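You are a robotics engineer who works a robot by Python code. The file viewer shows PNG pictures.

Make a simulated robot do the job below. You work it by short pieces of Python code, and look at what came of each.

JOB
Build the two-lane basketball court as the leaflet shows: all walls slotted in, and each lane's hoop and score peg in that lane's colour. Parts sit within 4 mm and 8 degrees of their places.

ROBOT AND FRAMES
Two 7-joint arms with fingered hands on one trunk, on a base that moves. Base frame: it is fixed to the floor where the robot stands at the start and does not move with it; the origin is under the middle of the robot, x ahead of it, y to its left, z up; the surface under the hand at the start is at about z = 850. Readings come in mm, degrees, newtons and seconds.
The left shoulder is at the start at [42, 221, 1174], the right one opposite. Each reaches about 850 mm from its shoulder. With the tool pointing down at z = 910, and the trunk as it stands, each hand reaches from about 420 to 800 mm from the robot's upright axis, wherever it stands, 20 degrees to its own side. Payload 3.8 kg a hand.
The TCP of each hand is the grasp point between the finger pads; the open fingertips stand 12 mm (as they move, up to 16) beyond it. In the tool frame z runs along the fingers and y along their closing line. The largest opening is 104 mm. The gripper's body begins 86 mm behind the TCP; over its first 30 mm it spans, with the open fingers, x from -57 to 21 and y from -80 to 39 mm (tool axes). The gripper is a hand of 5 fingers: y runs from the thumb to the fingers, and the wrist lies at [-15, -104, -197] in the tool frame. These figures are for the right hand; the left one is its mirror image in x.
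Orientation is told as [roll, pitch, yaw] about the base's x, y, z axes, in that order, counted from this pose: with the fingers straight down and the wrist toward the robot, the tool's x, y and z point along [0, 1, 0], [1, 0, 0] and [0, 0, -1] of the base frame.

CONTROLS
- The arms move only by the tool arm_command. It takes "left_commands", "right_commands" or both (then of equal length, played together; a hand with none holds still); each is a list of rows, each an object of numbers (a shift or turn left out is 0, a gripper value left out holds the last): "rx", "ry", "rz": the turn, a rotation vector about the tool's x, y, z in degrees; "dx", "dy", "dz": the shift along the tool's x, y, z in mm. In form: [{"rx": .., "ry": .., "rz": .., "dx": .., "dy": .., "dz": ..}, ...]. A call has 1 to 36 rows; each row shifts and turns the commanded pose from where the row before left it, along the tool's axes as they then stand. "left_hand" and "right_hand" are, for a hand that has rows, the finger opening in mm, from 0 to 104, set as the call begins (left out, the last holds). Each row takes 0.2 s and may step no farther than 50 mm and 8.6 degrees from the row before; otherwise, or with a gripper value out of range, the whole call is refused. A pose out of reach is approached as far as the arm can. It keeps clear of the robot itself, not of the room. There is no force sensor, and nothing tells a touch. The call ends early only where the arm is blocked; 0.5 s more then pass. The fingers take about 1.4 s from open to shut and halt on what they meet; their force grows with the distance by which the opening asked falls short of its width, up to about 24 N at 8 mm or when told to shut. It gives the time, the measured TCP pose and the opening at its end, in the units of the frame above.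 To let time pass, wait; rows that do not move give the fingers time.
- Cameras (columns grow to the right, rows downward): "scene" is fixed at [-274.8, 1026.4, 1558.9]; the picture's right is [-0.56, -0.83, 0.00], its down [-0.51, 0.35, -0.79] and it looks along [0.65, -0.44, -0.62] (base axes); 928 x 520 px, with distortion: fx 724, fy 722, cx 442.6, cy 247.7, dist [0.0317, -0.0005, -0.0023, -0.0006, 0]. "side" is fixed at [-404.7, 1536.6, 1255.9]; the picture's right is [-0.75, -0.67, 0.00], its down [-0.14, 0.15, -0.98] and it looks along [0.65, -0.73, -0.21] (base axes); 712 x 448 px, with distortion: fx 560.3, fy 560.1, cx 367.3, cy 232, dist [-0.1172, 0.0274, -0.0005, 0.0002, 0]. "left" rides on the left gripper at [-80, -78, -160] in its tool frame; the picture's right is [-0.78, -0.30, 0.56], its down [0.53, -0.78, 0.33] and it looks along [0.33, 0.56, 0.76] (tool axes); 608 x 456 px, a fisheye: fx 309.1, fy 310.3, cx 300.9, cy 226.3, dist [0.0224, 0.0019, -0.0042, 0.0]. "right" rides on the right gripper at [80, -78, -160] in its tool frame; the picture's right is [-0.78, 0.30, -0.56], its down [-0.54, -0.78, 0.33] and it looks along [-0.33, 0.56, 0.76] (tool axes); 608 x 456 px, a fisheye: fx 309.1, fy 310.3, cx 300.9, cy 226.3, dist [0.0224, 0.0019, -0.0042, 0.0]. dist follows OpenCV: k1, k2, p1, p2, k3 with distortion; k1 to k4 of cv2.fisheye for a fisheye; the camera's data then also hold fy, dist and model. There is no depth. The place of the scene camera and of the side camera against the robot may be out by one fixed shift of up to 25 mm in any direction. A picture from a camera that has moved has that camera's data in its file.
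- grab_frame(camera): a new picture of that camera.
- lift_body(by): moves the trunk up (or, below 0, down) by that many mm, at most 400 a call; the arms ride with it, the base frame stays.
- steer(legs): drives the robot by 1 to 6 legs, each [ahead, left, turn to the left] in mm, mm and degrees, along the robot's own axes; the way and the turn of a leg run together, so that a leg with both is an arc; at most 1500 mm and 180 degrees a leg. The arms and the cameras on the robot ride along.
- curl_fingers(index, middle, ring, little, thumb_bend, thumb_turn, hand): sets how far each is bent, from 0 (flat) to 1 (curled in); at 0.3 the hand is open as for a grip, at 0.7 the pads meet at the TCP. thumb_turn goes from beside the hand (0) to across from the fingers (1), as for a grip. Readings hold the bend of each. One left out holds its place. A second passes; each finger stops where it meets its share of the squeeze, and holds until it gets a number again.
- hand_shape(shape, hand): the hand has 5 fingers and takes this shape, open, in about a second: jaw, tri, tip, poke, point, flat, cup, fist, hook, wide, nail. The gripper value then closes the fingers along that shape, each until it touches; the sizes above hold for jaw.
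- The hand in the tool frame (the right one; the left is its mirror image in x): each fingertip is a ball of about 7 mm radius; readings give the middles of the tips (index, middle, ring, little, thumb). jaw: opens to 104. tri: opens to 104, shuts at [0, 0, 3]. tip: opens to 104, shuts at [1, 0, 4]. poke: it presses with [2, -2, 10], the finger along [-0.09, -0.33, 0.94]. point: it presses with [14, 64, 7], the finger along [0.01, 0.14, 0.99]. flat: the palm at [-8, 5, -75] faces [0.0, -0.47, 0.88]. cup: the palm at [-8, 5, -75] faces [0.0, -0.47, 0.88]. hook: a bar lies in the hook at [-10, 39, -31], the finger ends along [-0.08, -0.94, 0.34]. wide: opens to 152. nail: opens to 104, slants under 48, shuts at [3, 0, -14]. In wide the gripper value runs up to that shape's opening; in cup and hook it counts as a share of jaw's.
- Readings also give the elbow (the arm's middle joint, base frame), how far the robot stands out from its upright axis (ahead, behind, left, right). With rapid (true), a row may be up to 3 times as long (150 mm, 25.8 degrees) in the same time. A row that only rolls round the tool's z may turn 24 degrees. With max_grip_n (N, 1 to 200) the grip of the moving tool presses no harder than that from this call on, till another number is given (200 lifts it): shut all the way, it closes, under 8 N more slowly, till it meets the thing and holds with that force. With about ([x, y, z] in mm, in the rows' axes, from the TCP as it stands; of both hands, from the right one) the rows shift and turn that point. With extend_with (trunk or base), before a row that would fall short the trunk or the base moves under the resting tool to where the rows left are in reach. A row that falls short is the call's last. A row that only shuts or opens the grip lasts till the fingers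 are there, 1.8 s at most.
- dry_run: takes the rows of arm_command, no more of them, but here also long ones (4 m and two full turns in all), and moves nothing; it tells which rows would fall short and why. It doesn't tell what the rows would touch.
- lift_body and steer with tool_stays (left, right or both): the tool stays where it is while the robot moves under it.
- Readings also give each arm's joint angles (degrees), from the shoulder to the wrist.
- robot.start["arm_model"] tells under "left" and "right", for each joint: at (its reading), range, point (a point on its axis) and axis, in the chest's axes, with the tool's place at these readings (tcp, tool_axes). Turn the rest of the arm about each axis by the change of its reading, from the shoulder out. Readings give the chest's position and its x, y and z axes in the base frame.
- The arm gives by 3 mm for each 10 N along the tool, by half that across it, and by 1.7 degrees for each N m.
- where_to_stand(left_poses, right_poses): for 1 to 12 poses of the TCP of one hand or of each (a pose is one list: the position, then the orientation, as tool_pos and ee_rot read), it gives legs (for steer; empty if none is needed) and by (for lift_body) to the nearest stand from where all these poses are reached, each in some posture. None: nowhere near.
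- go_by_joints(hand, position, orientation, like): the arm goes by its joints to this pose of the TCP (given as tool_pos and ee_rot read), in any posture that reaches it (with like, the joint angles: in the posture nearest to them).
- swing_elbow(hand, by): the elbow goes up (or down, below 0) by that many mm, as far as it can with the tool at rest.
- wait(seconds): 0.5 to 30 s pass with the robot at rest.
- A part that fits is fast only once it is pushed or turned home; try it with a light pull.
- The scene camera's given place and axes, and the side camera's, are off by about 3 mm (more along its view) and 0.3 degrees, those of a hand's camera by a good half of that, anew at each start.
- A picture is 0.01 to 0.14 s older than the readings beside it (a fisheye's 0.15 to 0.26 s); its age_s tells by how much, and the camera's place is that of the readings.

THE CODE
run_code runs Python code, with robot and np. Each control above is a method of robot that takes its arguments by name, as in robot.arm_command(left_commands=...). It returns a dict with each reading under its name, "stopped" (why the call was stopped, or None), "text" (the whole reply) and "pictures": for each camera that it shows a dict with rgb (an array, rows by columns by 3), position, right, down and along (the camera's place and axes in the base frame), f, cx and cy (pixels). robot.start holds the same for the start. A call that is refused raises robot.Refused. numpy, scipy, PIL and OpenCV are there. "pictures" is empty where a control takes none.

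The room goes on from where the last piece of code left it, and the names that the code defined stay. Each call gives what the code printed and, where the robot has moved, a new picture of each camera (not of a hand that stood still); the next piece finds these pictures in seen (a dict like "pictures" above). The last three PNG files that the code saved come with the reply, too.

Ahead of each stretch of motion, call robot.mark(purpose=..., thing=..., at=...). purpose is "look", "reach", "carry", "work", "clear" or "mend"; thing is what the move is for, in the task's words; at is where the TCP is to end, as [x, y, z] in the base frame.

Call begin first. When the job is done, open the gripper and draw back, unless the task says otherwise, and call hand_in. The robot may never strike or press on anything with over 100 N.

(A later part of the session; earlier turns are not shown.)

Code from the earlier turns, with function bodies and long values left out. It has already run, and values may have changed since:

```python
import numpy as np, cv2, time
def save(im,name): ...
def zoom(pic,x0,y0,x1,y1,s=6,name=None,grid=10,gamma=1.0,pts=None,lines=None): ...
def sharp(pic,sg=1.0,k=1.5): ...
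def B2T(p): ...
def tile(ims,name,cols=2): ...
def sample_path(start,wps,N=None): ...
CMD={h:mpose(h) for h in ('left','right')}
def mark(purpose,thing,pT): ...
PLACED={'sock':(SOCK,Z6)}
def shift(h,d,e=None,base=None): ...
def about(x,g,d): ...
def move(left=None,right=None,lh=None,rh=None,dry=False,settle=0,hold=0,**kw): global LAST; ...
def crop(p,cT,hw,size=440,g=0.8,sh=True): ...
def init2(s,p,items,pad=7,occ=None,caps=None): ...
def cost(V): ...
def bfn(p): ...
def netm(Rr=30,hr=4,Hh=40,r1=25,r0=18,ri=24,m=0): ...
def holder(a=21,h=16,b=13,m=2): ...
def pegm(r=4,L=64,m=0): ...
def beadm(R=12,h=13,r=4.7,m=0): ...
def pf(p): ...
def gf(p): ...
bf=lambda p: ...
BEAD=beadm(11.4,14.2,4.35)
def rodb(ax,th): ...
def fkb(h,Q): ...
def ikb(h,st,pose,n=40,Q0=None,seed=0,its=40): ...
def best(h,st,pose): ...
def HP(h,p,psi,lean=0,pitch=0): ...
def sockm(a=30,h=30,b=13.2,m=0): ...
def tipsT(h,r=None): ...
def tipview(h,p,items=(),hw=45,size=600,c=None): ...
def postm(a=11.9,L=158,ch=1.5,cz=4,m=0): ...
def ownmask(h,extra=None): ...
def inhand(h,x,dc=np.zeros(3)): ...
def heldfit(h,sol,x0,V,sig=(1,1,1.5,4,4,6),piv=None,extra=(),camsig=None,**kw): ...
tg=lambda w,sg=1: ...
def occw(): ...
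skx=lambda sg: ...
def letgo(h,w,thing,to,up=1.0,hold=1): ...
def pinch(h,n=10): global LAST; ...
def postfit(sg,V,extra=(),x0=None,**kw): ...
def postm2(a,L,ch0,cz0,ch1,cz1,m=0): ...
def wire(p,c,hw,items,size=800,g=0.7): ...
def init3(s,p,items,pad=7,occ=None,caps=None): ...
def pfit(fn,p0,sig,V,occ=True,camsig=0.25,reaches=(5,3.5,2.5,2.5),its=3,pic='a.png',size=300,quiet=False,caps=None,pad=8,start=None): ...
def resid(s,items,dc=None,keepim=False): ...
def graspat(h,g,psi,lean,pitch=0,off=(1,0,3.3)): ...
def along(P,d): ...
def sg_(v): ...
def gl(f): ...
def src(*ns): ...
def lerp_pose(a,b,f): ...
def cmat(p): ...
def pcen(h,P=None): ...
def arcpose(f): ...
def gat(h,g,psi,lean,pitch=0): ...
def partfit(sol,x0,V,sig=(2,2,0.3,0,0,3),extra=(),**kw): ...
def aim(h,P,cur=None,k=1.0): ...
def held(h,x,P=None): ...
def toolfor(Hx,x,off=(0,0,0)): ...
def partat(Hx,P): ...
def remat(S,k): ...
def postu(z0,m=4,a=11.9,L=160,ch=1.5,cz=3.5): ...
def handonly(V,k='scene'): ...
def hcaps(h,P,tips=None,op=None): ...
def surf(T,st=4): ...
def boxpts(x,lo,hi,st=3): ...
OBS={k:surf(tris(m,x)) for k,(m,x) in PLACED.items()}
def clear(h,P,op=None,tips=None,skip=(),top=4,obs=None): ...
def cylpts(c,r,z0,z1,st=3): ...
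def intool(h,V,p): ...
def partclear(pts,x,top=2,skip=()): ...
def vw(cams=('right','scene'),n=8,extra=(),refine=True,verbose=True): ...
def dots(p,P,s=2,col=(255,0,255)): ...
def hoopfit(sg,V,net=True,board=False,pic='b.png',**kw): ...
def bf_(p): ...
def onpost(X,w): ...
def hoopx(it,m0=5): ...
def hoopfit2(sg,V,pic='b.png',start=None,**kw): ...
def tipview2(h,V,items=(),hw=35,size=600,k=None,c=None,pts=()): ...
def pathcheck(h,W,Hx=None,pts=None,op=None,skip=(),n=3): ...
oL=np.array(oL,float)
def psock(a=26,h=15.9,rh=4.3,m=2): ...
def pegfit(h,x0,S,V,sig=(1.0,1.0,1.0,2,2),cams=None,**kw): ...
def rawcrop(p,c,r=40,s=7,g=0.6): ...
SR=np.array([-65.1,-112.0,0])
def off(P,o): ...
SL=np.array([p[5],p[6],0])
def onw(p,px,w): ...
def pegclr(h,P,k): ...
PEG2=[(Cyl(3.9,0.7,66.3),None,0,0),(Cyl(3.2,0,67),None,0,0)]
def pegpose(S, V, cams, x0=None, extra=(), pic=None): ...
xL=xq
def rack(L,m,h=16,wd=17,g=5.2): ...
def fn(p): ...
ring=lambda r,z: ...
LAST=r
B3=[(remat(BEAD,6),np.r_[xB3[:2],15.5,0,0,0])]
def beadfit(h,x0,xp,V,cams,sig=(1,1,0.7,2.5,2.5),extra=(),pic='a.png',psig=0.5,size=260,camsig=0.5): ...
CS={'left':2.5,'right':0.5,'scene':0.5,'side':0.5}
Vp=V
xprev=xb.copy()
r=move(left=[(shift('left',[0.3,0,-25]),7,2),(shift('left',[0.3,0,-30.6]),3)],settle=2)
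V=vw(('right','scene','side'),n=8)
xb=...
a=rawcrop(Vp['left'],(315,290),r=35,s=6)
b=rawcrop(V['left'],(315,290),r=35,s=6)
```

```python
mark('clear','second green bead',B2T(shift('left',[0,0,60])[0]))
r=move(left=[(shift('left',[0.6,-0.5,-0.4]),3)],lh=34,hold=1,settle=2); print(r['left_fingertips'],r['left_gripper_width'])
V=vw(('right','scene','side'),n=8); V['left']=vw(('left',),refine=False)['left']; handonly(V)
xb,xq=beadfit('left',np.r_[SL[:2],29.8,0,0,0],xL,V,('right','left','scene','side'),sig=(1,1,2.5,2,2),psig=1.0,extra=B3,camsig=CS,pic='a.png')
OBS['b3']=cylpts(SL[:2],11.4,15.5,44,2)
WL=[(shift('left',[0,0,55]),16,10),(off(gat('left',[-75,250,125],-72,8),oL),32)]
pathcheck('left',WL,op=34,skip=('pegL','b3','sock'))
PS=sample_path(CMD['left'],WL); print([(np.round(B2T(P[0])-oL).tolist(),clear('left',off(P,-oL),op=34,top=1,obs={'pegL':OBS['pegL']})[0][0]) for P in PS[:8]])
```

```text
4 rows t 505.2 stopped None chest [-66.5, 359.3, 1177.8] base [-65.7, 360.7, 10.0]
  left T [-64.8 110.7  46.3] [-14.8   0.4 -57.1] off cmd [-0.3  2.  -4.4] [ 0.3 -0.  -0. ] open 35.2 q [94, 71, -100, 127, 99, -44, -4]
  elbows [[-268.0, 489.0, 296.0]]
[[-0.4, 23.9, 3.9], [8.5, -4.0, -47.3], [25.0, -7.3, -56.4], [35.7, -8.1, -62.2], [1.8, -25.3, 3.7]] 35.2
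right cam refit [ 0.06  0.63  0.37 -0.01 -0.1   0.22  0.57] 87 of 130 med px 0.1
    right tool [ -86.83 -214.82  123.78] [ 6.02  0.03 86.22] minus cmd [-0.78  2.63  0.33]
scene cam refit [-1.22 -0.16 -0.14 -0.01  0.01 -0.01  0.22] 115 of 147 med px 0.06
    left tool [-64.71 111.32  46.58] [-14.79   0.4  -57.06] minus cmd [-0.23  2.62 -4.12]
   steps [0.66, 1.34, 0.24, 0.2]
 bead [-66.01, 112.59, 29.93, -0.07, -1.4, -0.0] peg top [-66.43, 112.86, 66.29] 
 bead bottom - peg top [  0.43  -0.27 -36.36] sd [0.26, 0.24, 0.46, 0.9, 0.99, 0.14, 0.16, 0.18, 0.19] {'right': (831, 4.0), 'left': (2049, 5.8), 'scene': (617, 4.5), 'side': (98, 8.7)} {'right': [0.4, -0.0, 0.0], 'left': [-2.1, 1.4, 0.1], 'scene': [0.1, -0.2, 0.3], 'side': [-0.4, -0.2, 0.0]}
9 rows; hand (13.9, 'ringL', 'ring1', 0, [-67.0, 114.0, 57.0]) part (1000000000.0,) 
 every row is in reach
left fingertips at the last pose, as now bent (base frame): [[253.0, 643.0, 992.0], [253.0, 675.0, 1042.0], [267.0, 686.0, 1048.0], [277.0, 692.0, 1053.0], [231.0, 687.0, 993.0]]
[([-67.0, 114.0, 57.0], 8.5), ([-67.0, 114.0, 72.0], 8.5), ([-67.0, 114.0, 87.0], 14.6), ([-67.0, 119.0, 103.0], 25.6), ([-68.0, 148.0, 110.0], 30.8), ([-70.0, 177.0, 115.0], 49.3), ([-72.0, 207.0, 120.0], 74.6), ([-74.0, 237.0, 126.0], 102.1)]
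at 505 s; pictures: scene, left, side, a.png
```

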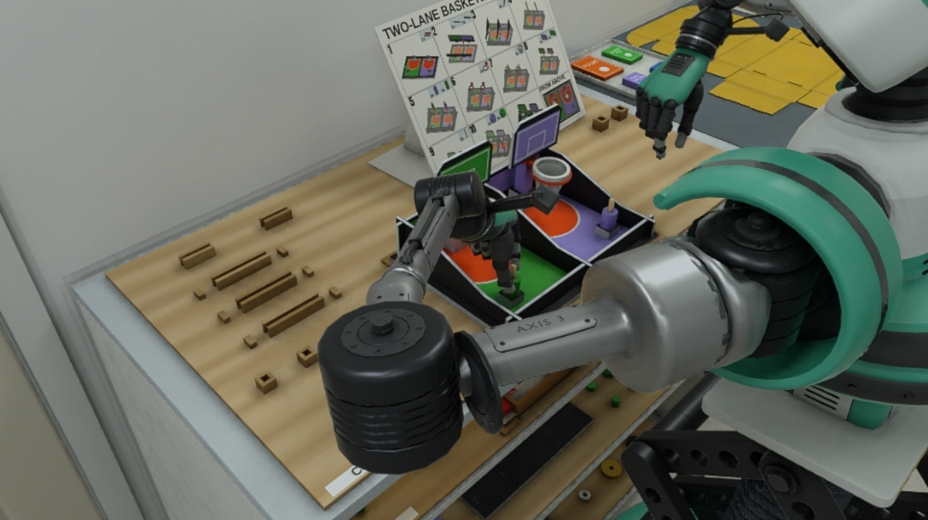

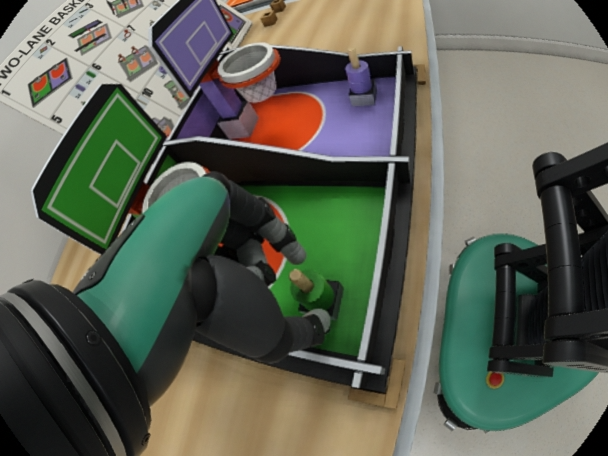

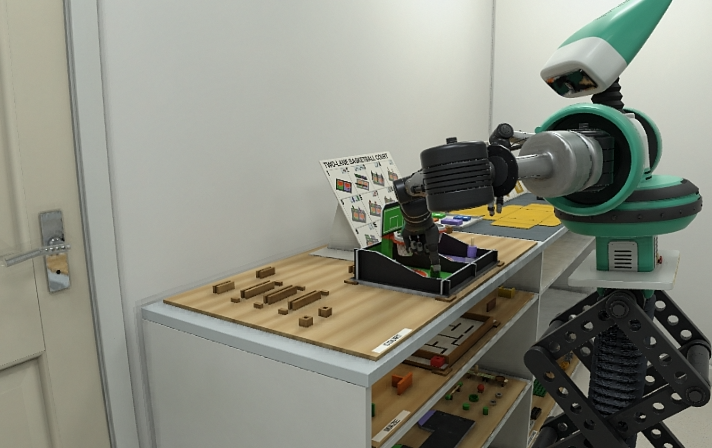

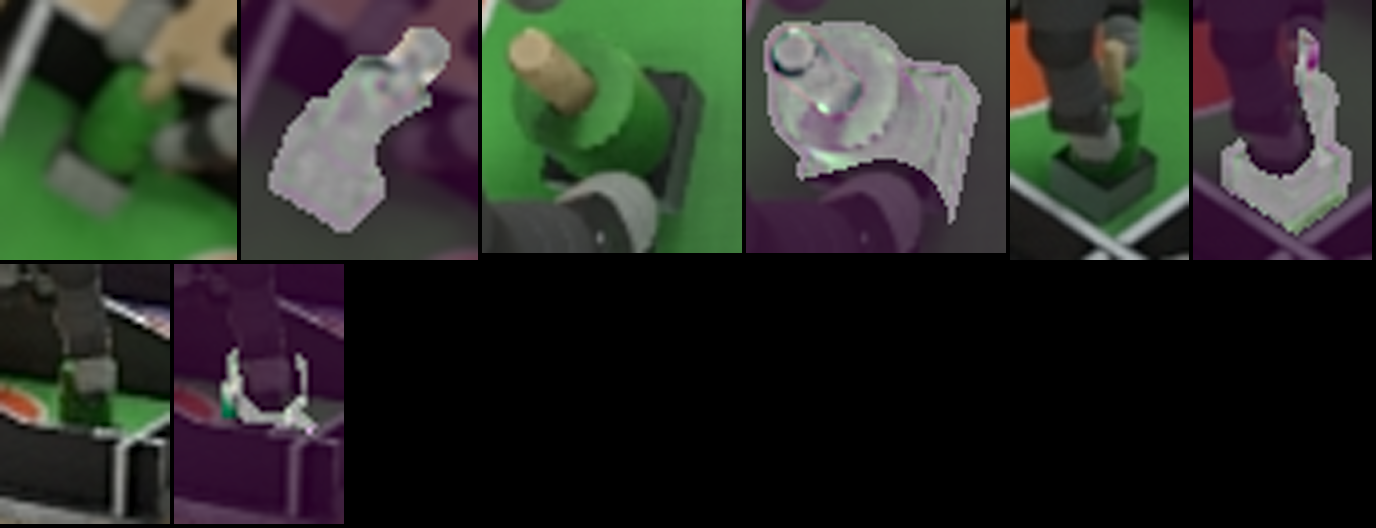

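```python
WL=[(shift('left',[0,0,58]),16,10),(off(gat('left',[-62,210,122],-68,11),oL),32,40),(off(gat('left',[-5,315,135],-82,7),oL),36)]
pathcheck('left',WL,op=34,skip=('pegL','b3','sock'))
mark('clear','basketball court',B2T(WL[-1][0][0]))
r=move(left=WL,settle=3)
V=vw(('left','right','scene','side'),n=16); handonly(V)
save(zoom(sharp(V['scene'],1.0,0.5),385,95,665,345,3.2,grid=0,gamma=0.75),'a.png')
```

```text
11 rows; hand (13.9, 'ringL', 'ring1', 0, [-67.0, 114.0, 57.0]) part (1000000000.0,) 
 every row is in reach
left fingertips at the last pose, as now bent (base frame): [[307.0, 717.0, 1002.0], [312.0, 748.0, 1052.0], [328.0, 757.0, 1059.0], [339.0, 761.0, 1064.0], [293.0, 764.0, 1003.0]]
14 rows t 508.2 stopped None chest [-68.2, 358.5, 1179.9] base [-65.8, 360.6, 10.0]
  left T [ -1.1 312.9 137. ] [ -6.9  -0.1 -82.1] off cmd [ 1.1  2.8 -3.5] [ 0.1 -0.1 -0.1] open 35.2 q [100, 78, -90, 96, 127, -82, -63]
  elbows [[-301.0, 503.0, 314.0]]
left cam refit [-3.55  2.54  0.14  0.02  0.04 -0.11  0.31] 223 of 260 med px 0.09
    left tool [ -4.65 315.05 136.37] [ -6.89  -0.06 -82.19] minus cmd [-2.45  4.95 -4.16]
right cam refit [-0.2   0.5   0.37 -0.02 -0.09  0.22  0.54] 91 of 135 med px 0.09
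    right tool [ -87.05 -214.8   123.53] [ 6.08  0.03 86.23] minus cmd [-1.01  2.64  0.08]
scene cam refit [-1.38 -0.02 -0.11 -0.02  0.01 -0.01  0.23] 180 of 234 med px 0.06
at 508 s; pictures: scene, left, side, a.png
```

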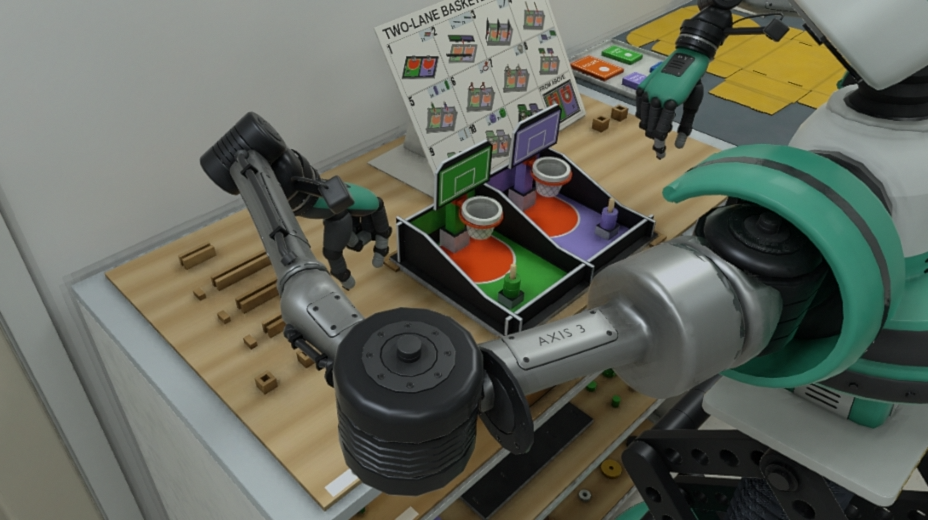

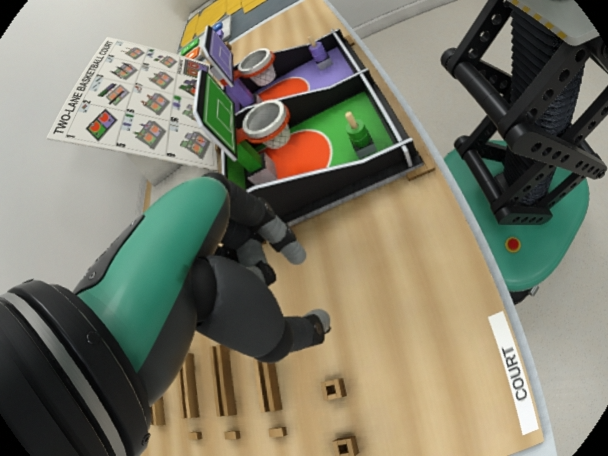

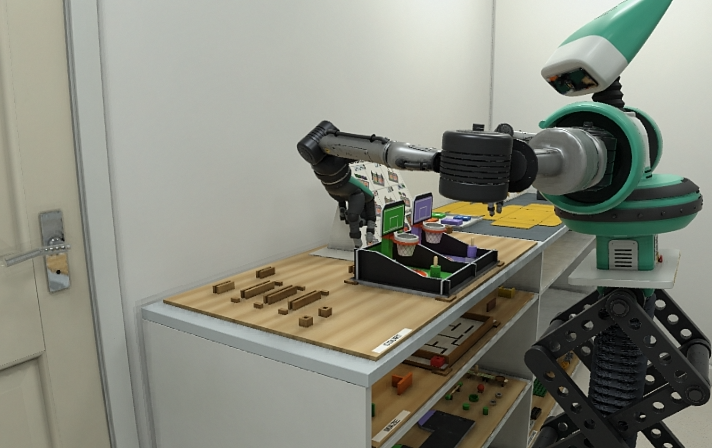

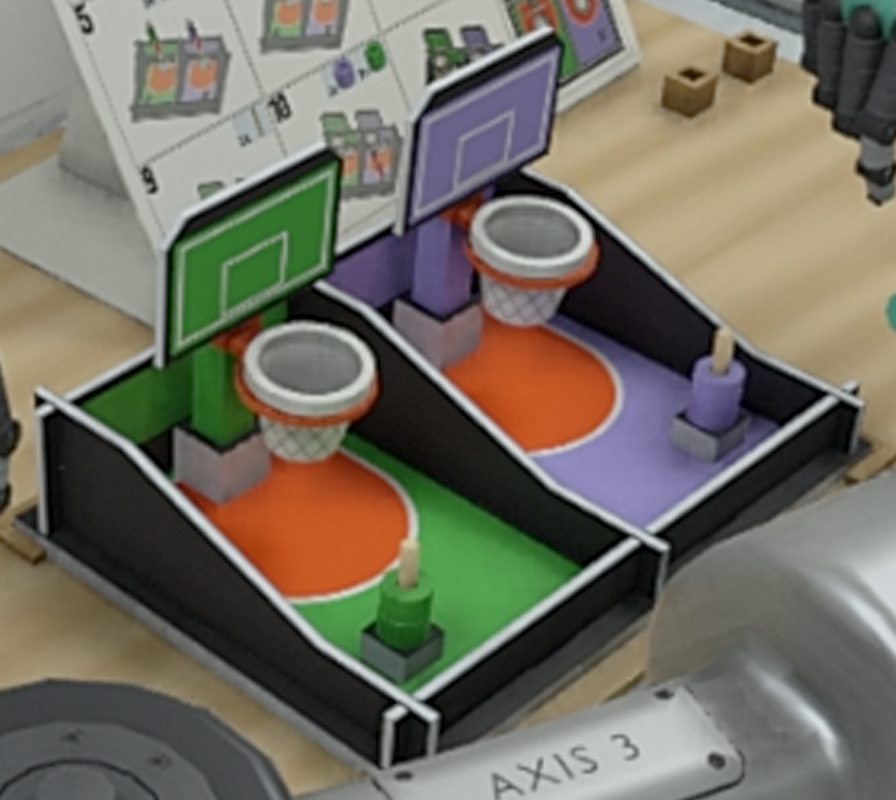

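```python
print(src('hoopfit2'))
for sg in (1,-1):
    try: hoopfit2(sg,V)
    except Exception as e: print('hoop',sg,repr(e))
for S_,nm in ((SL,'left'),(SR,'right')):
    def fn(p): return [(BEAD,np.array([p[0],p[1],p[2],0,0,0.])),(BEAD,np.array([p[3],p[4],p[5],0,0,0.])),(remat(PEG2,4),about(np.array([S_[0],S_[1],p[8],0,0,0.]),[S_[0],S_[1],8],[0,0,0,p[6],p[7],0])),(psock(26,15.9,4.33),np.array([S_[0],S_[1],-0.43,0,0,0.]))]
    p=pfit(fn,[S_[0],S_[1],15.5,S_[0],S_[1],29.7,0,0,0],[1.5,1.5,1.5,1.5,1.5,1.5,2,2,1.5],{k:V[k] for k in ('left','right','scene')},occ=occw(),camsig=0.5,quiet=True,pic=None)
    print(nm,'lower',np.round(p[:3],1),'upper',np.round(p[3:6],1),'peg tilt',np.round(p[6:8],1),'foot',round(p[8],1))
print({k:np.round(x,1).tolist() for k,(m,x) in PLACED.items()})
```

```text
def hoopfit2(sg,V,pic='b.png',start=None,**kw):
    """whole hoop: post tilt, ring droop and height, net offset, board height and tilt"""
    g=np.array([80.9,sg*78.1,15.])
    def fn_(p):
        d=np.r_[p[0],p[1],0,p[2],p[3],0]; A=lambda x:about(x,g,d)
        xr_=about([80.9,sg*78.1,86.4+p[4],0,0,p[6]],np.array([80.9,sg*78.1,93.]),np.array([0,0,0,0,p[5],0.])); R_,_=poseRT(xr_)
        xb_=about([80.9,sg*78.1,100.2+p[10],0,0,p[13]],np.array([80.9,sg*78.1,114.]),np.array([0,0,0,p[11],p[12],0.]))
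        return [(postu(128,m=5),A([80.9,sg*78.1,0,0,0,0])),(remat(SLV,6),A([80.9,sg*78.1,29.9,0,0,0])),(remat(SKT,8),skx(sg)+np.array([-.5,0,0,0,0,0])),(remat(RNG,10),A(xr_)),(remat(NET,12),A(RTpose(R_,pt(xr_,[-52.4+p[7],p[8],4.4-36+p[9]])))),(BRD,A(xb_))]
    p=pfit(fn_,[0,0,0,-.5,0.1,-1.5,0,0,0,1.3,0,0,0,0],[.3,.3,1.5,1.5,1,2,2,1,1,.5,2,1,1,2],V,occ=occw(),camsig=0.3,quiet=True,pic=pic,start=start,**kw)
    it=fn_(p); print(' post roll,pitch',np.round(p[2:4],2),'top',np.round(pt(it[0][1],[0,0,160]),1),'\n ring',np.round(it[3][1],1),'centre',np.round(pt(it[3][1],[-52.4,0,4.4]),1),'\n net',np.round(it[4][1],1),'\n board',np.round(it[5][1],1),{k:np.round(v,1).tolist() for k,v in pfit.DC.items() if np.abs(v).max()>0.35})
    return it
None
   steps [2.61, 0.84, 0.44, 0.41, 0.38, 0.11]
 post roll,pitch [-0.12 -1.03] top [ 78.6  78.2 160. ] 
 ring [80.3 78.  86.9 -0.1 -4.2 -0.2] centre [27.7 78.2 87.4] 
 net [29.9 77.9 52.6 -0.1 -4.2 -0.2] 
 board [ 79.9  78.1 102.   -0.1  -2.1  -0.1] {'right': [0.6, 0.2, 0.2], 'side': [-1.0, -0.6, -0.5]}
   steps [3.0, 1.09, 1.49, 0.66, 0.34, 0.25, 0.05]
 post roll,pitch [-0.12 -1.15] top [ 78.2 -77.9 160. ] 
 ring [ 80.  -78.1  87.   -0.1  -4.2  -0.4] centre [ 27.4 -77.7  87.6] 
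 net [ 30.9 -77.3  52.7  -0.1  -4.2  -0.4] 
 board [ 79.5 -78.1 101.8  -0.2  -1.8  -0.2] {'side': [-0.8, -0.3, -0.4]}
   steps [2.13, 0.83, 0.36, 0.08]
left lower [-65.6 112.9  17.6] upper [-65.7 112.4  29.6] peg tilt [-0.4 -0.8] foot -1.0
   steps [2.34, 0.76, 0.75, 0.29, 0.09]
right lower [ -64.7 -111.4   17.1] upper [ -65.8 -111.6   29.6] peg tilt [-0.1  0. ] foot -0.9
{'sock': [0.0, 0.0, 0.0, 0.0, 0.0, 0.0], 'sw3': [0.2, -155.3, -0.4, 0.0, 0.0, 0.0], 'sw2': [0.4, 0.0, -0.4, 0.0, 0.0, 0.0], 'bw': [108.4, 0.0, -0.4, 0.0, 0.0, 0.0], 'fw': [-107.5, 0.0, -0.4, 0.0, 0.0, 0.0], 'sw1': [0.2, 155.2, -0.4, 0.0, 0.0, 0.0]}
at 508 s; pictures: b.png
```

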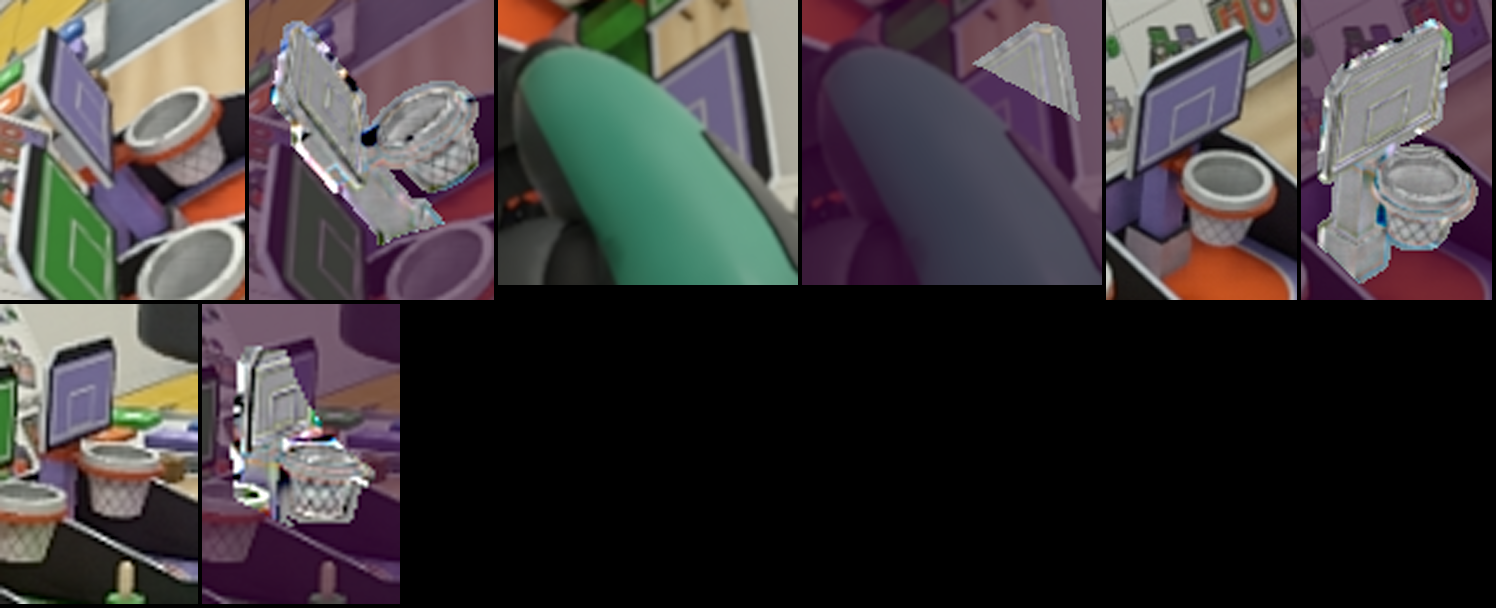

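```python
for h in ('left','right'): print(h,clear(h,V[h]['tool'],top=3),LAST[h+'_gripper_width'])
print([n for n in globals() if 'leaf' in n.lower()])
save(zoom(sharp(V['left'],1.0,0.6),40,25,260,185,4.2,grid=0,gamma=0.9),'a.png')
save(zoom(sharp(V['right'],1.0,0.6),210,60,500,310,3.2,grid=0,gamma=0.75),'b.png')
```

```text
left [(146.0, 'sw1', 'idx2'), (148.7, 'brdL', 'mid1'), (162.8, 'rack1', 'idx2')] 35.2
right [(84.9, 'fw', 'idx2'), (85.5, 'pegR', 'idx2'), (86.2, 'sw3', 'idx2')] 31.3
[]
at 508 s; pictures: a.png, b.png
```

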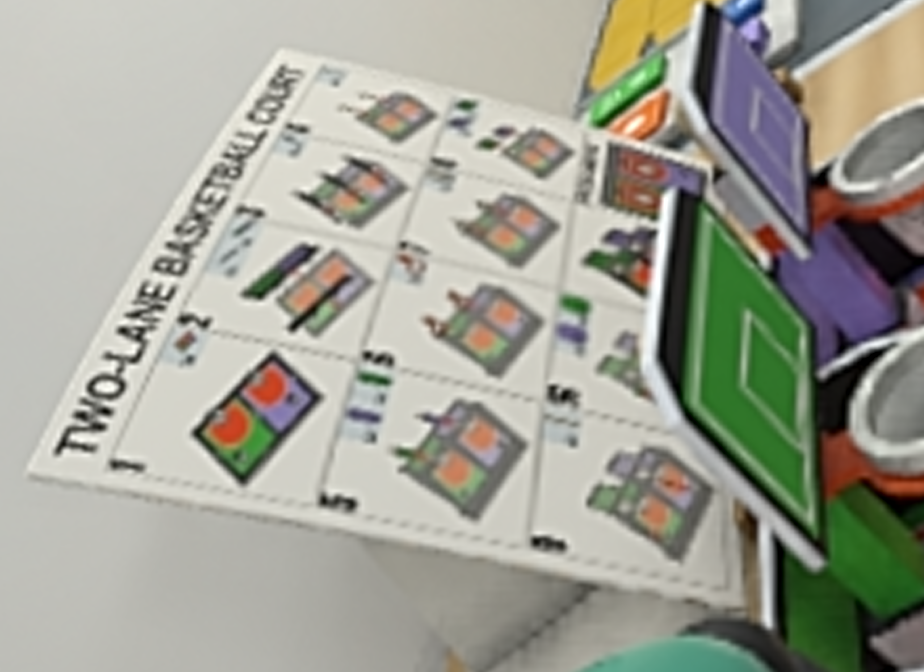

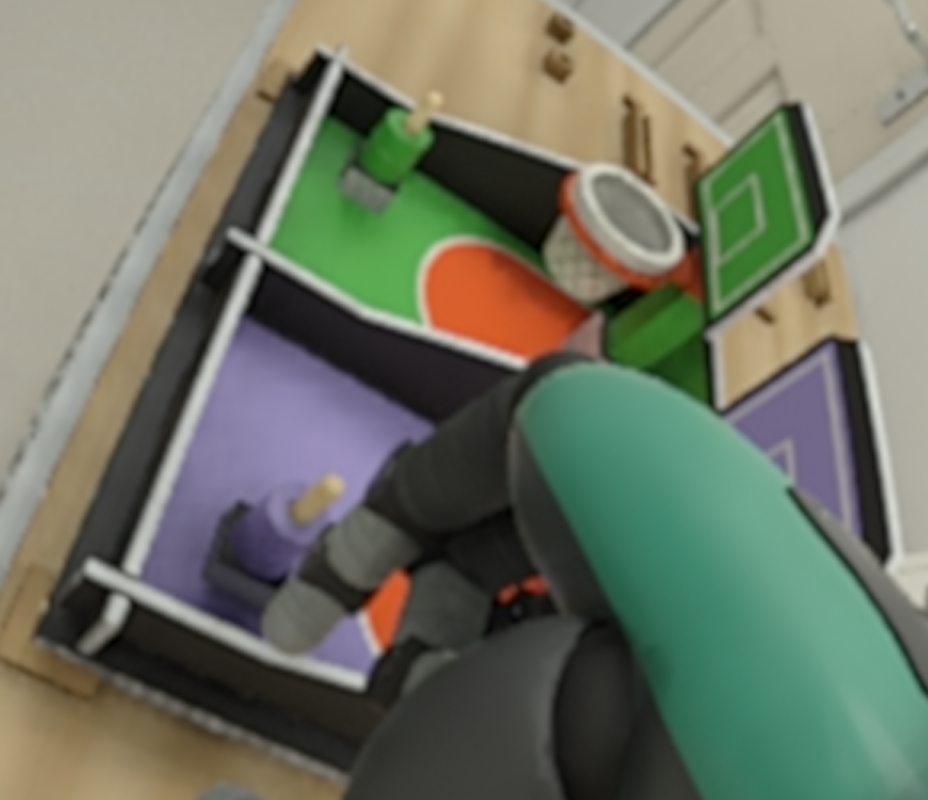

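```python
WR=[(shift('right',[-5,-75,35]),22)]; WL=[(shift('left',[0,10,15]),6)]
mark('clear','basketball court',B2T(WR[-1][0][0]))
r=move(left=WL,right=WR,lh=70,rh=70,settle=3)
V=vw(('left','right','scene'),n=8); handonly(V)
for h in ('left','right'): print(h,clear(h,V[h]['tool'],top=2),r[h+'_gripper_width'])
save(zoom(sharp(V['scene'],1.0,0.5),385,95,665,345,3.0,grid=0,gamma=0.75),'a.png')
```

```text
8 rows t 509.8 stopped None chest [-68.4, 358.4, 1179.9] base [-65.7, 360.7, 10.0]
  left T [ -0.9 322.9 152.9] [ -6.9  -0.1 -82.1] off cmd [ 1.3  2.8 -2.6] [ 0.1 -0.1 -0.1] open 67.4 q [101, 78, -89, 95, 128, -85, -63]
  right T [ -91.6 -290.1  159. ] [ 6.   0.  86.1] off cmd [-0.5  2.4  0.6] [-0.   0.   0.1] open 69.2 q [65, 92, -52, 118, 129, -82, -58]
  elbows [[-300.0, 499.0, 314.0], [-372.0, -513.0, 316.0]]
left cam refit [-2.31  1.07  0.1   0.04  0.04 -0.15  0.34] 219 of 261 med px 0.1
    left tool [ -4.42 324.81 152.66] [ -6.74   0.04 -82.12] minus cmd [-2.22  4.71 -2.88]
right cam refit [ 0.2   1.46 -0.43 -0.11 -0.05 -0.01  0.59] 124 of 170 med px 0.08
    right tool [ -92.29 -289.94  158.41] [ 5.93  0.02 86.14] minus cmd [-1.24  2.5  -0.04]
scene cam refit [-1.35 -0.06 -0.14 -0.02  0.01 -0.01  0.23] 181 of 234 med px 0.06
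left [(147.4, 'sw1', 'idx2'), (152.6, 'brdL', 'idx2')] 67.4
right [(138.3, 'fw', 'idx2'), (143.5, 'sw3', 'idx2')] 69.2
at 510 s; pictures: scene, right, left, side, a.png
```

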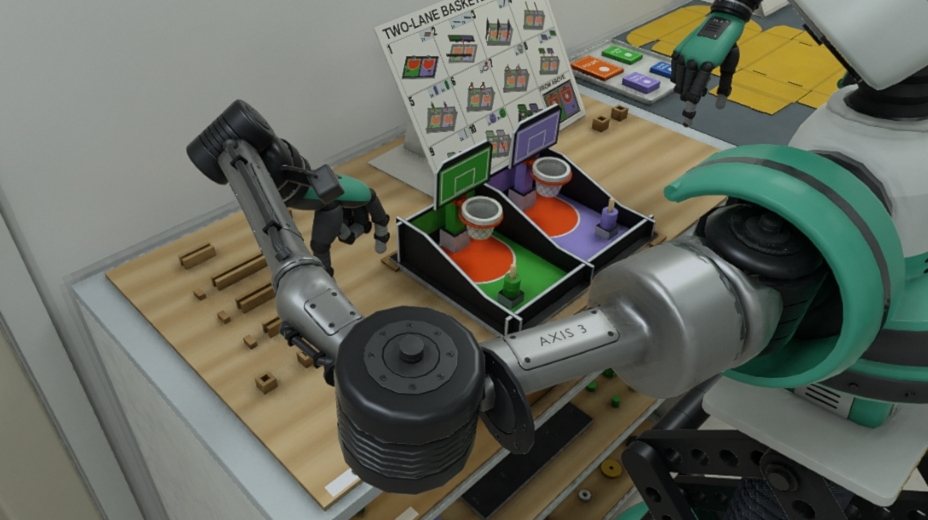

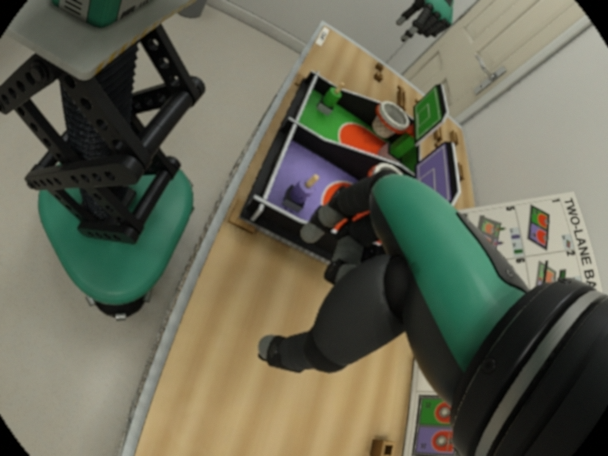

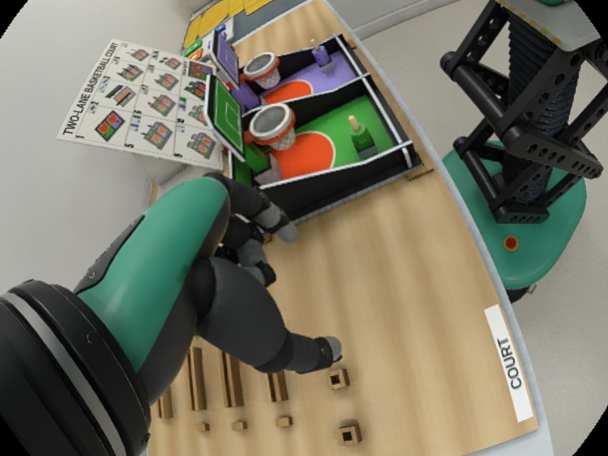

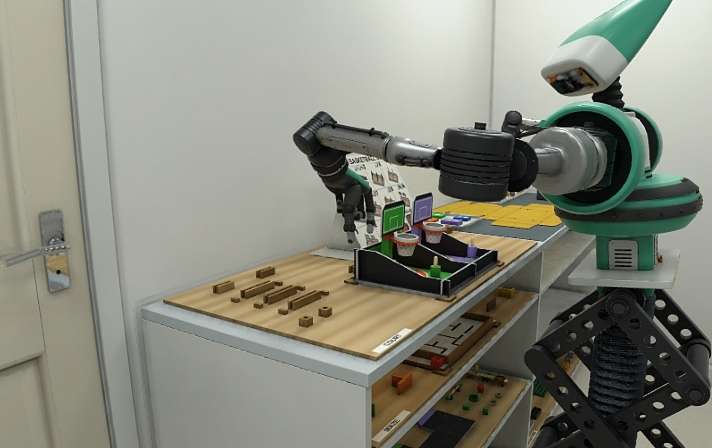

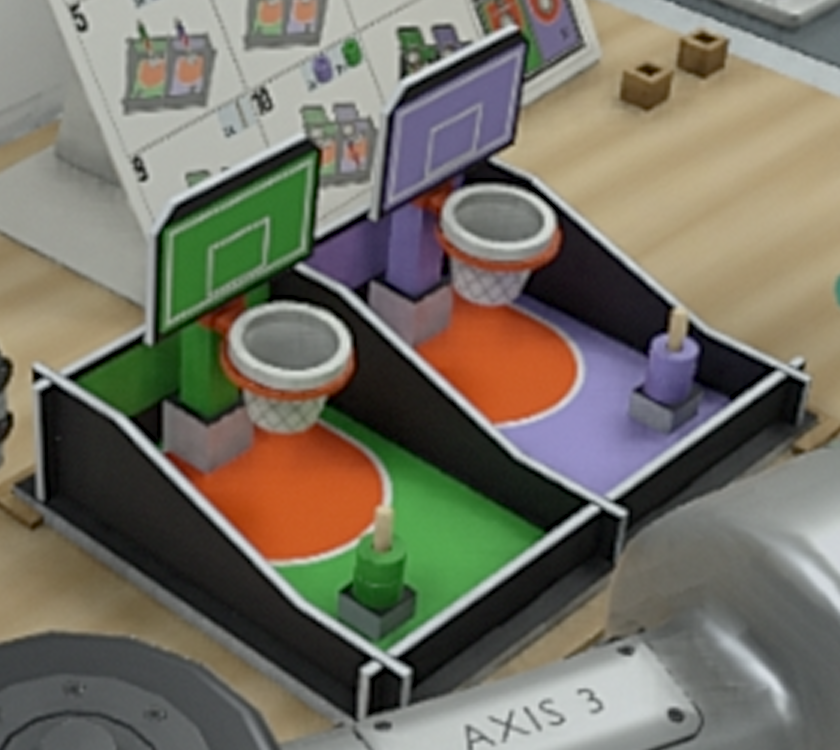

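Request:
hand_in()

```text
Handed in.
```

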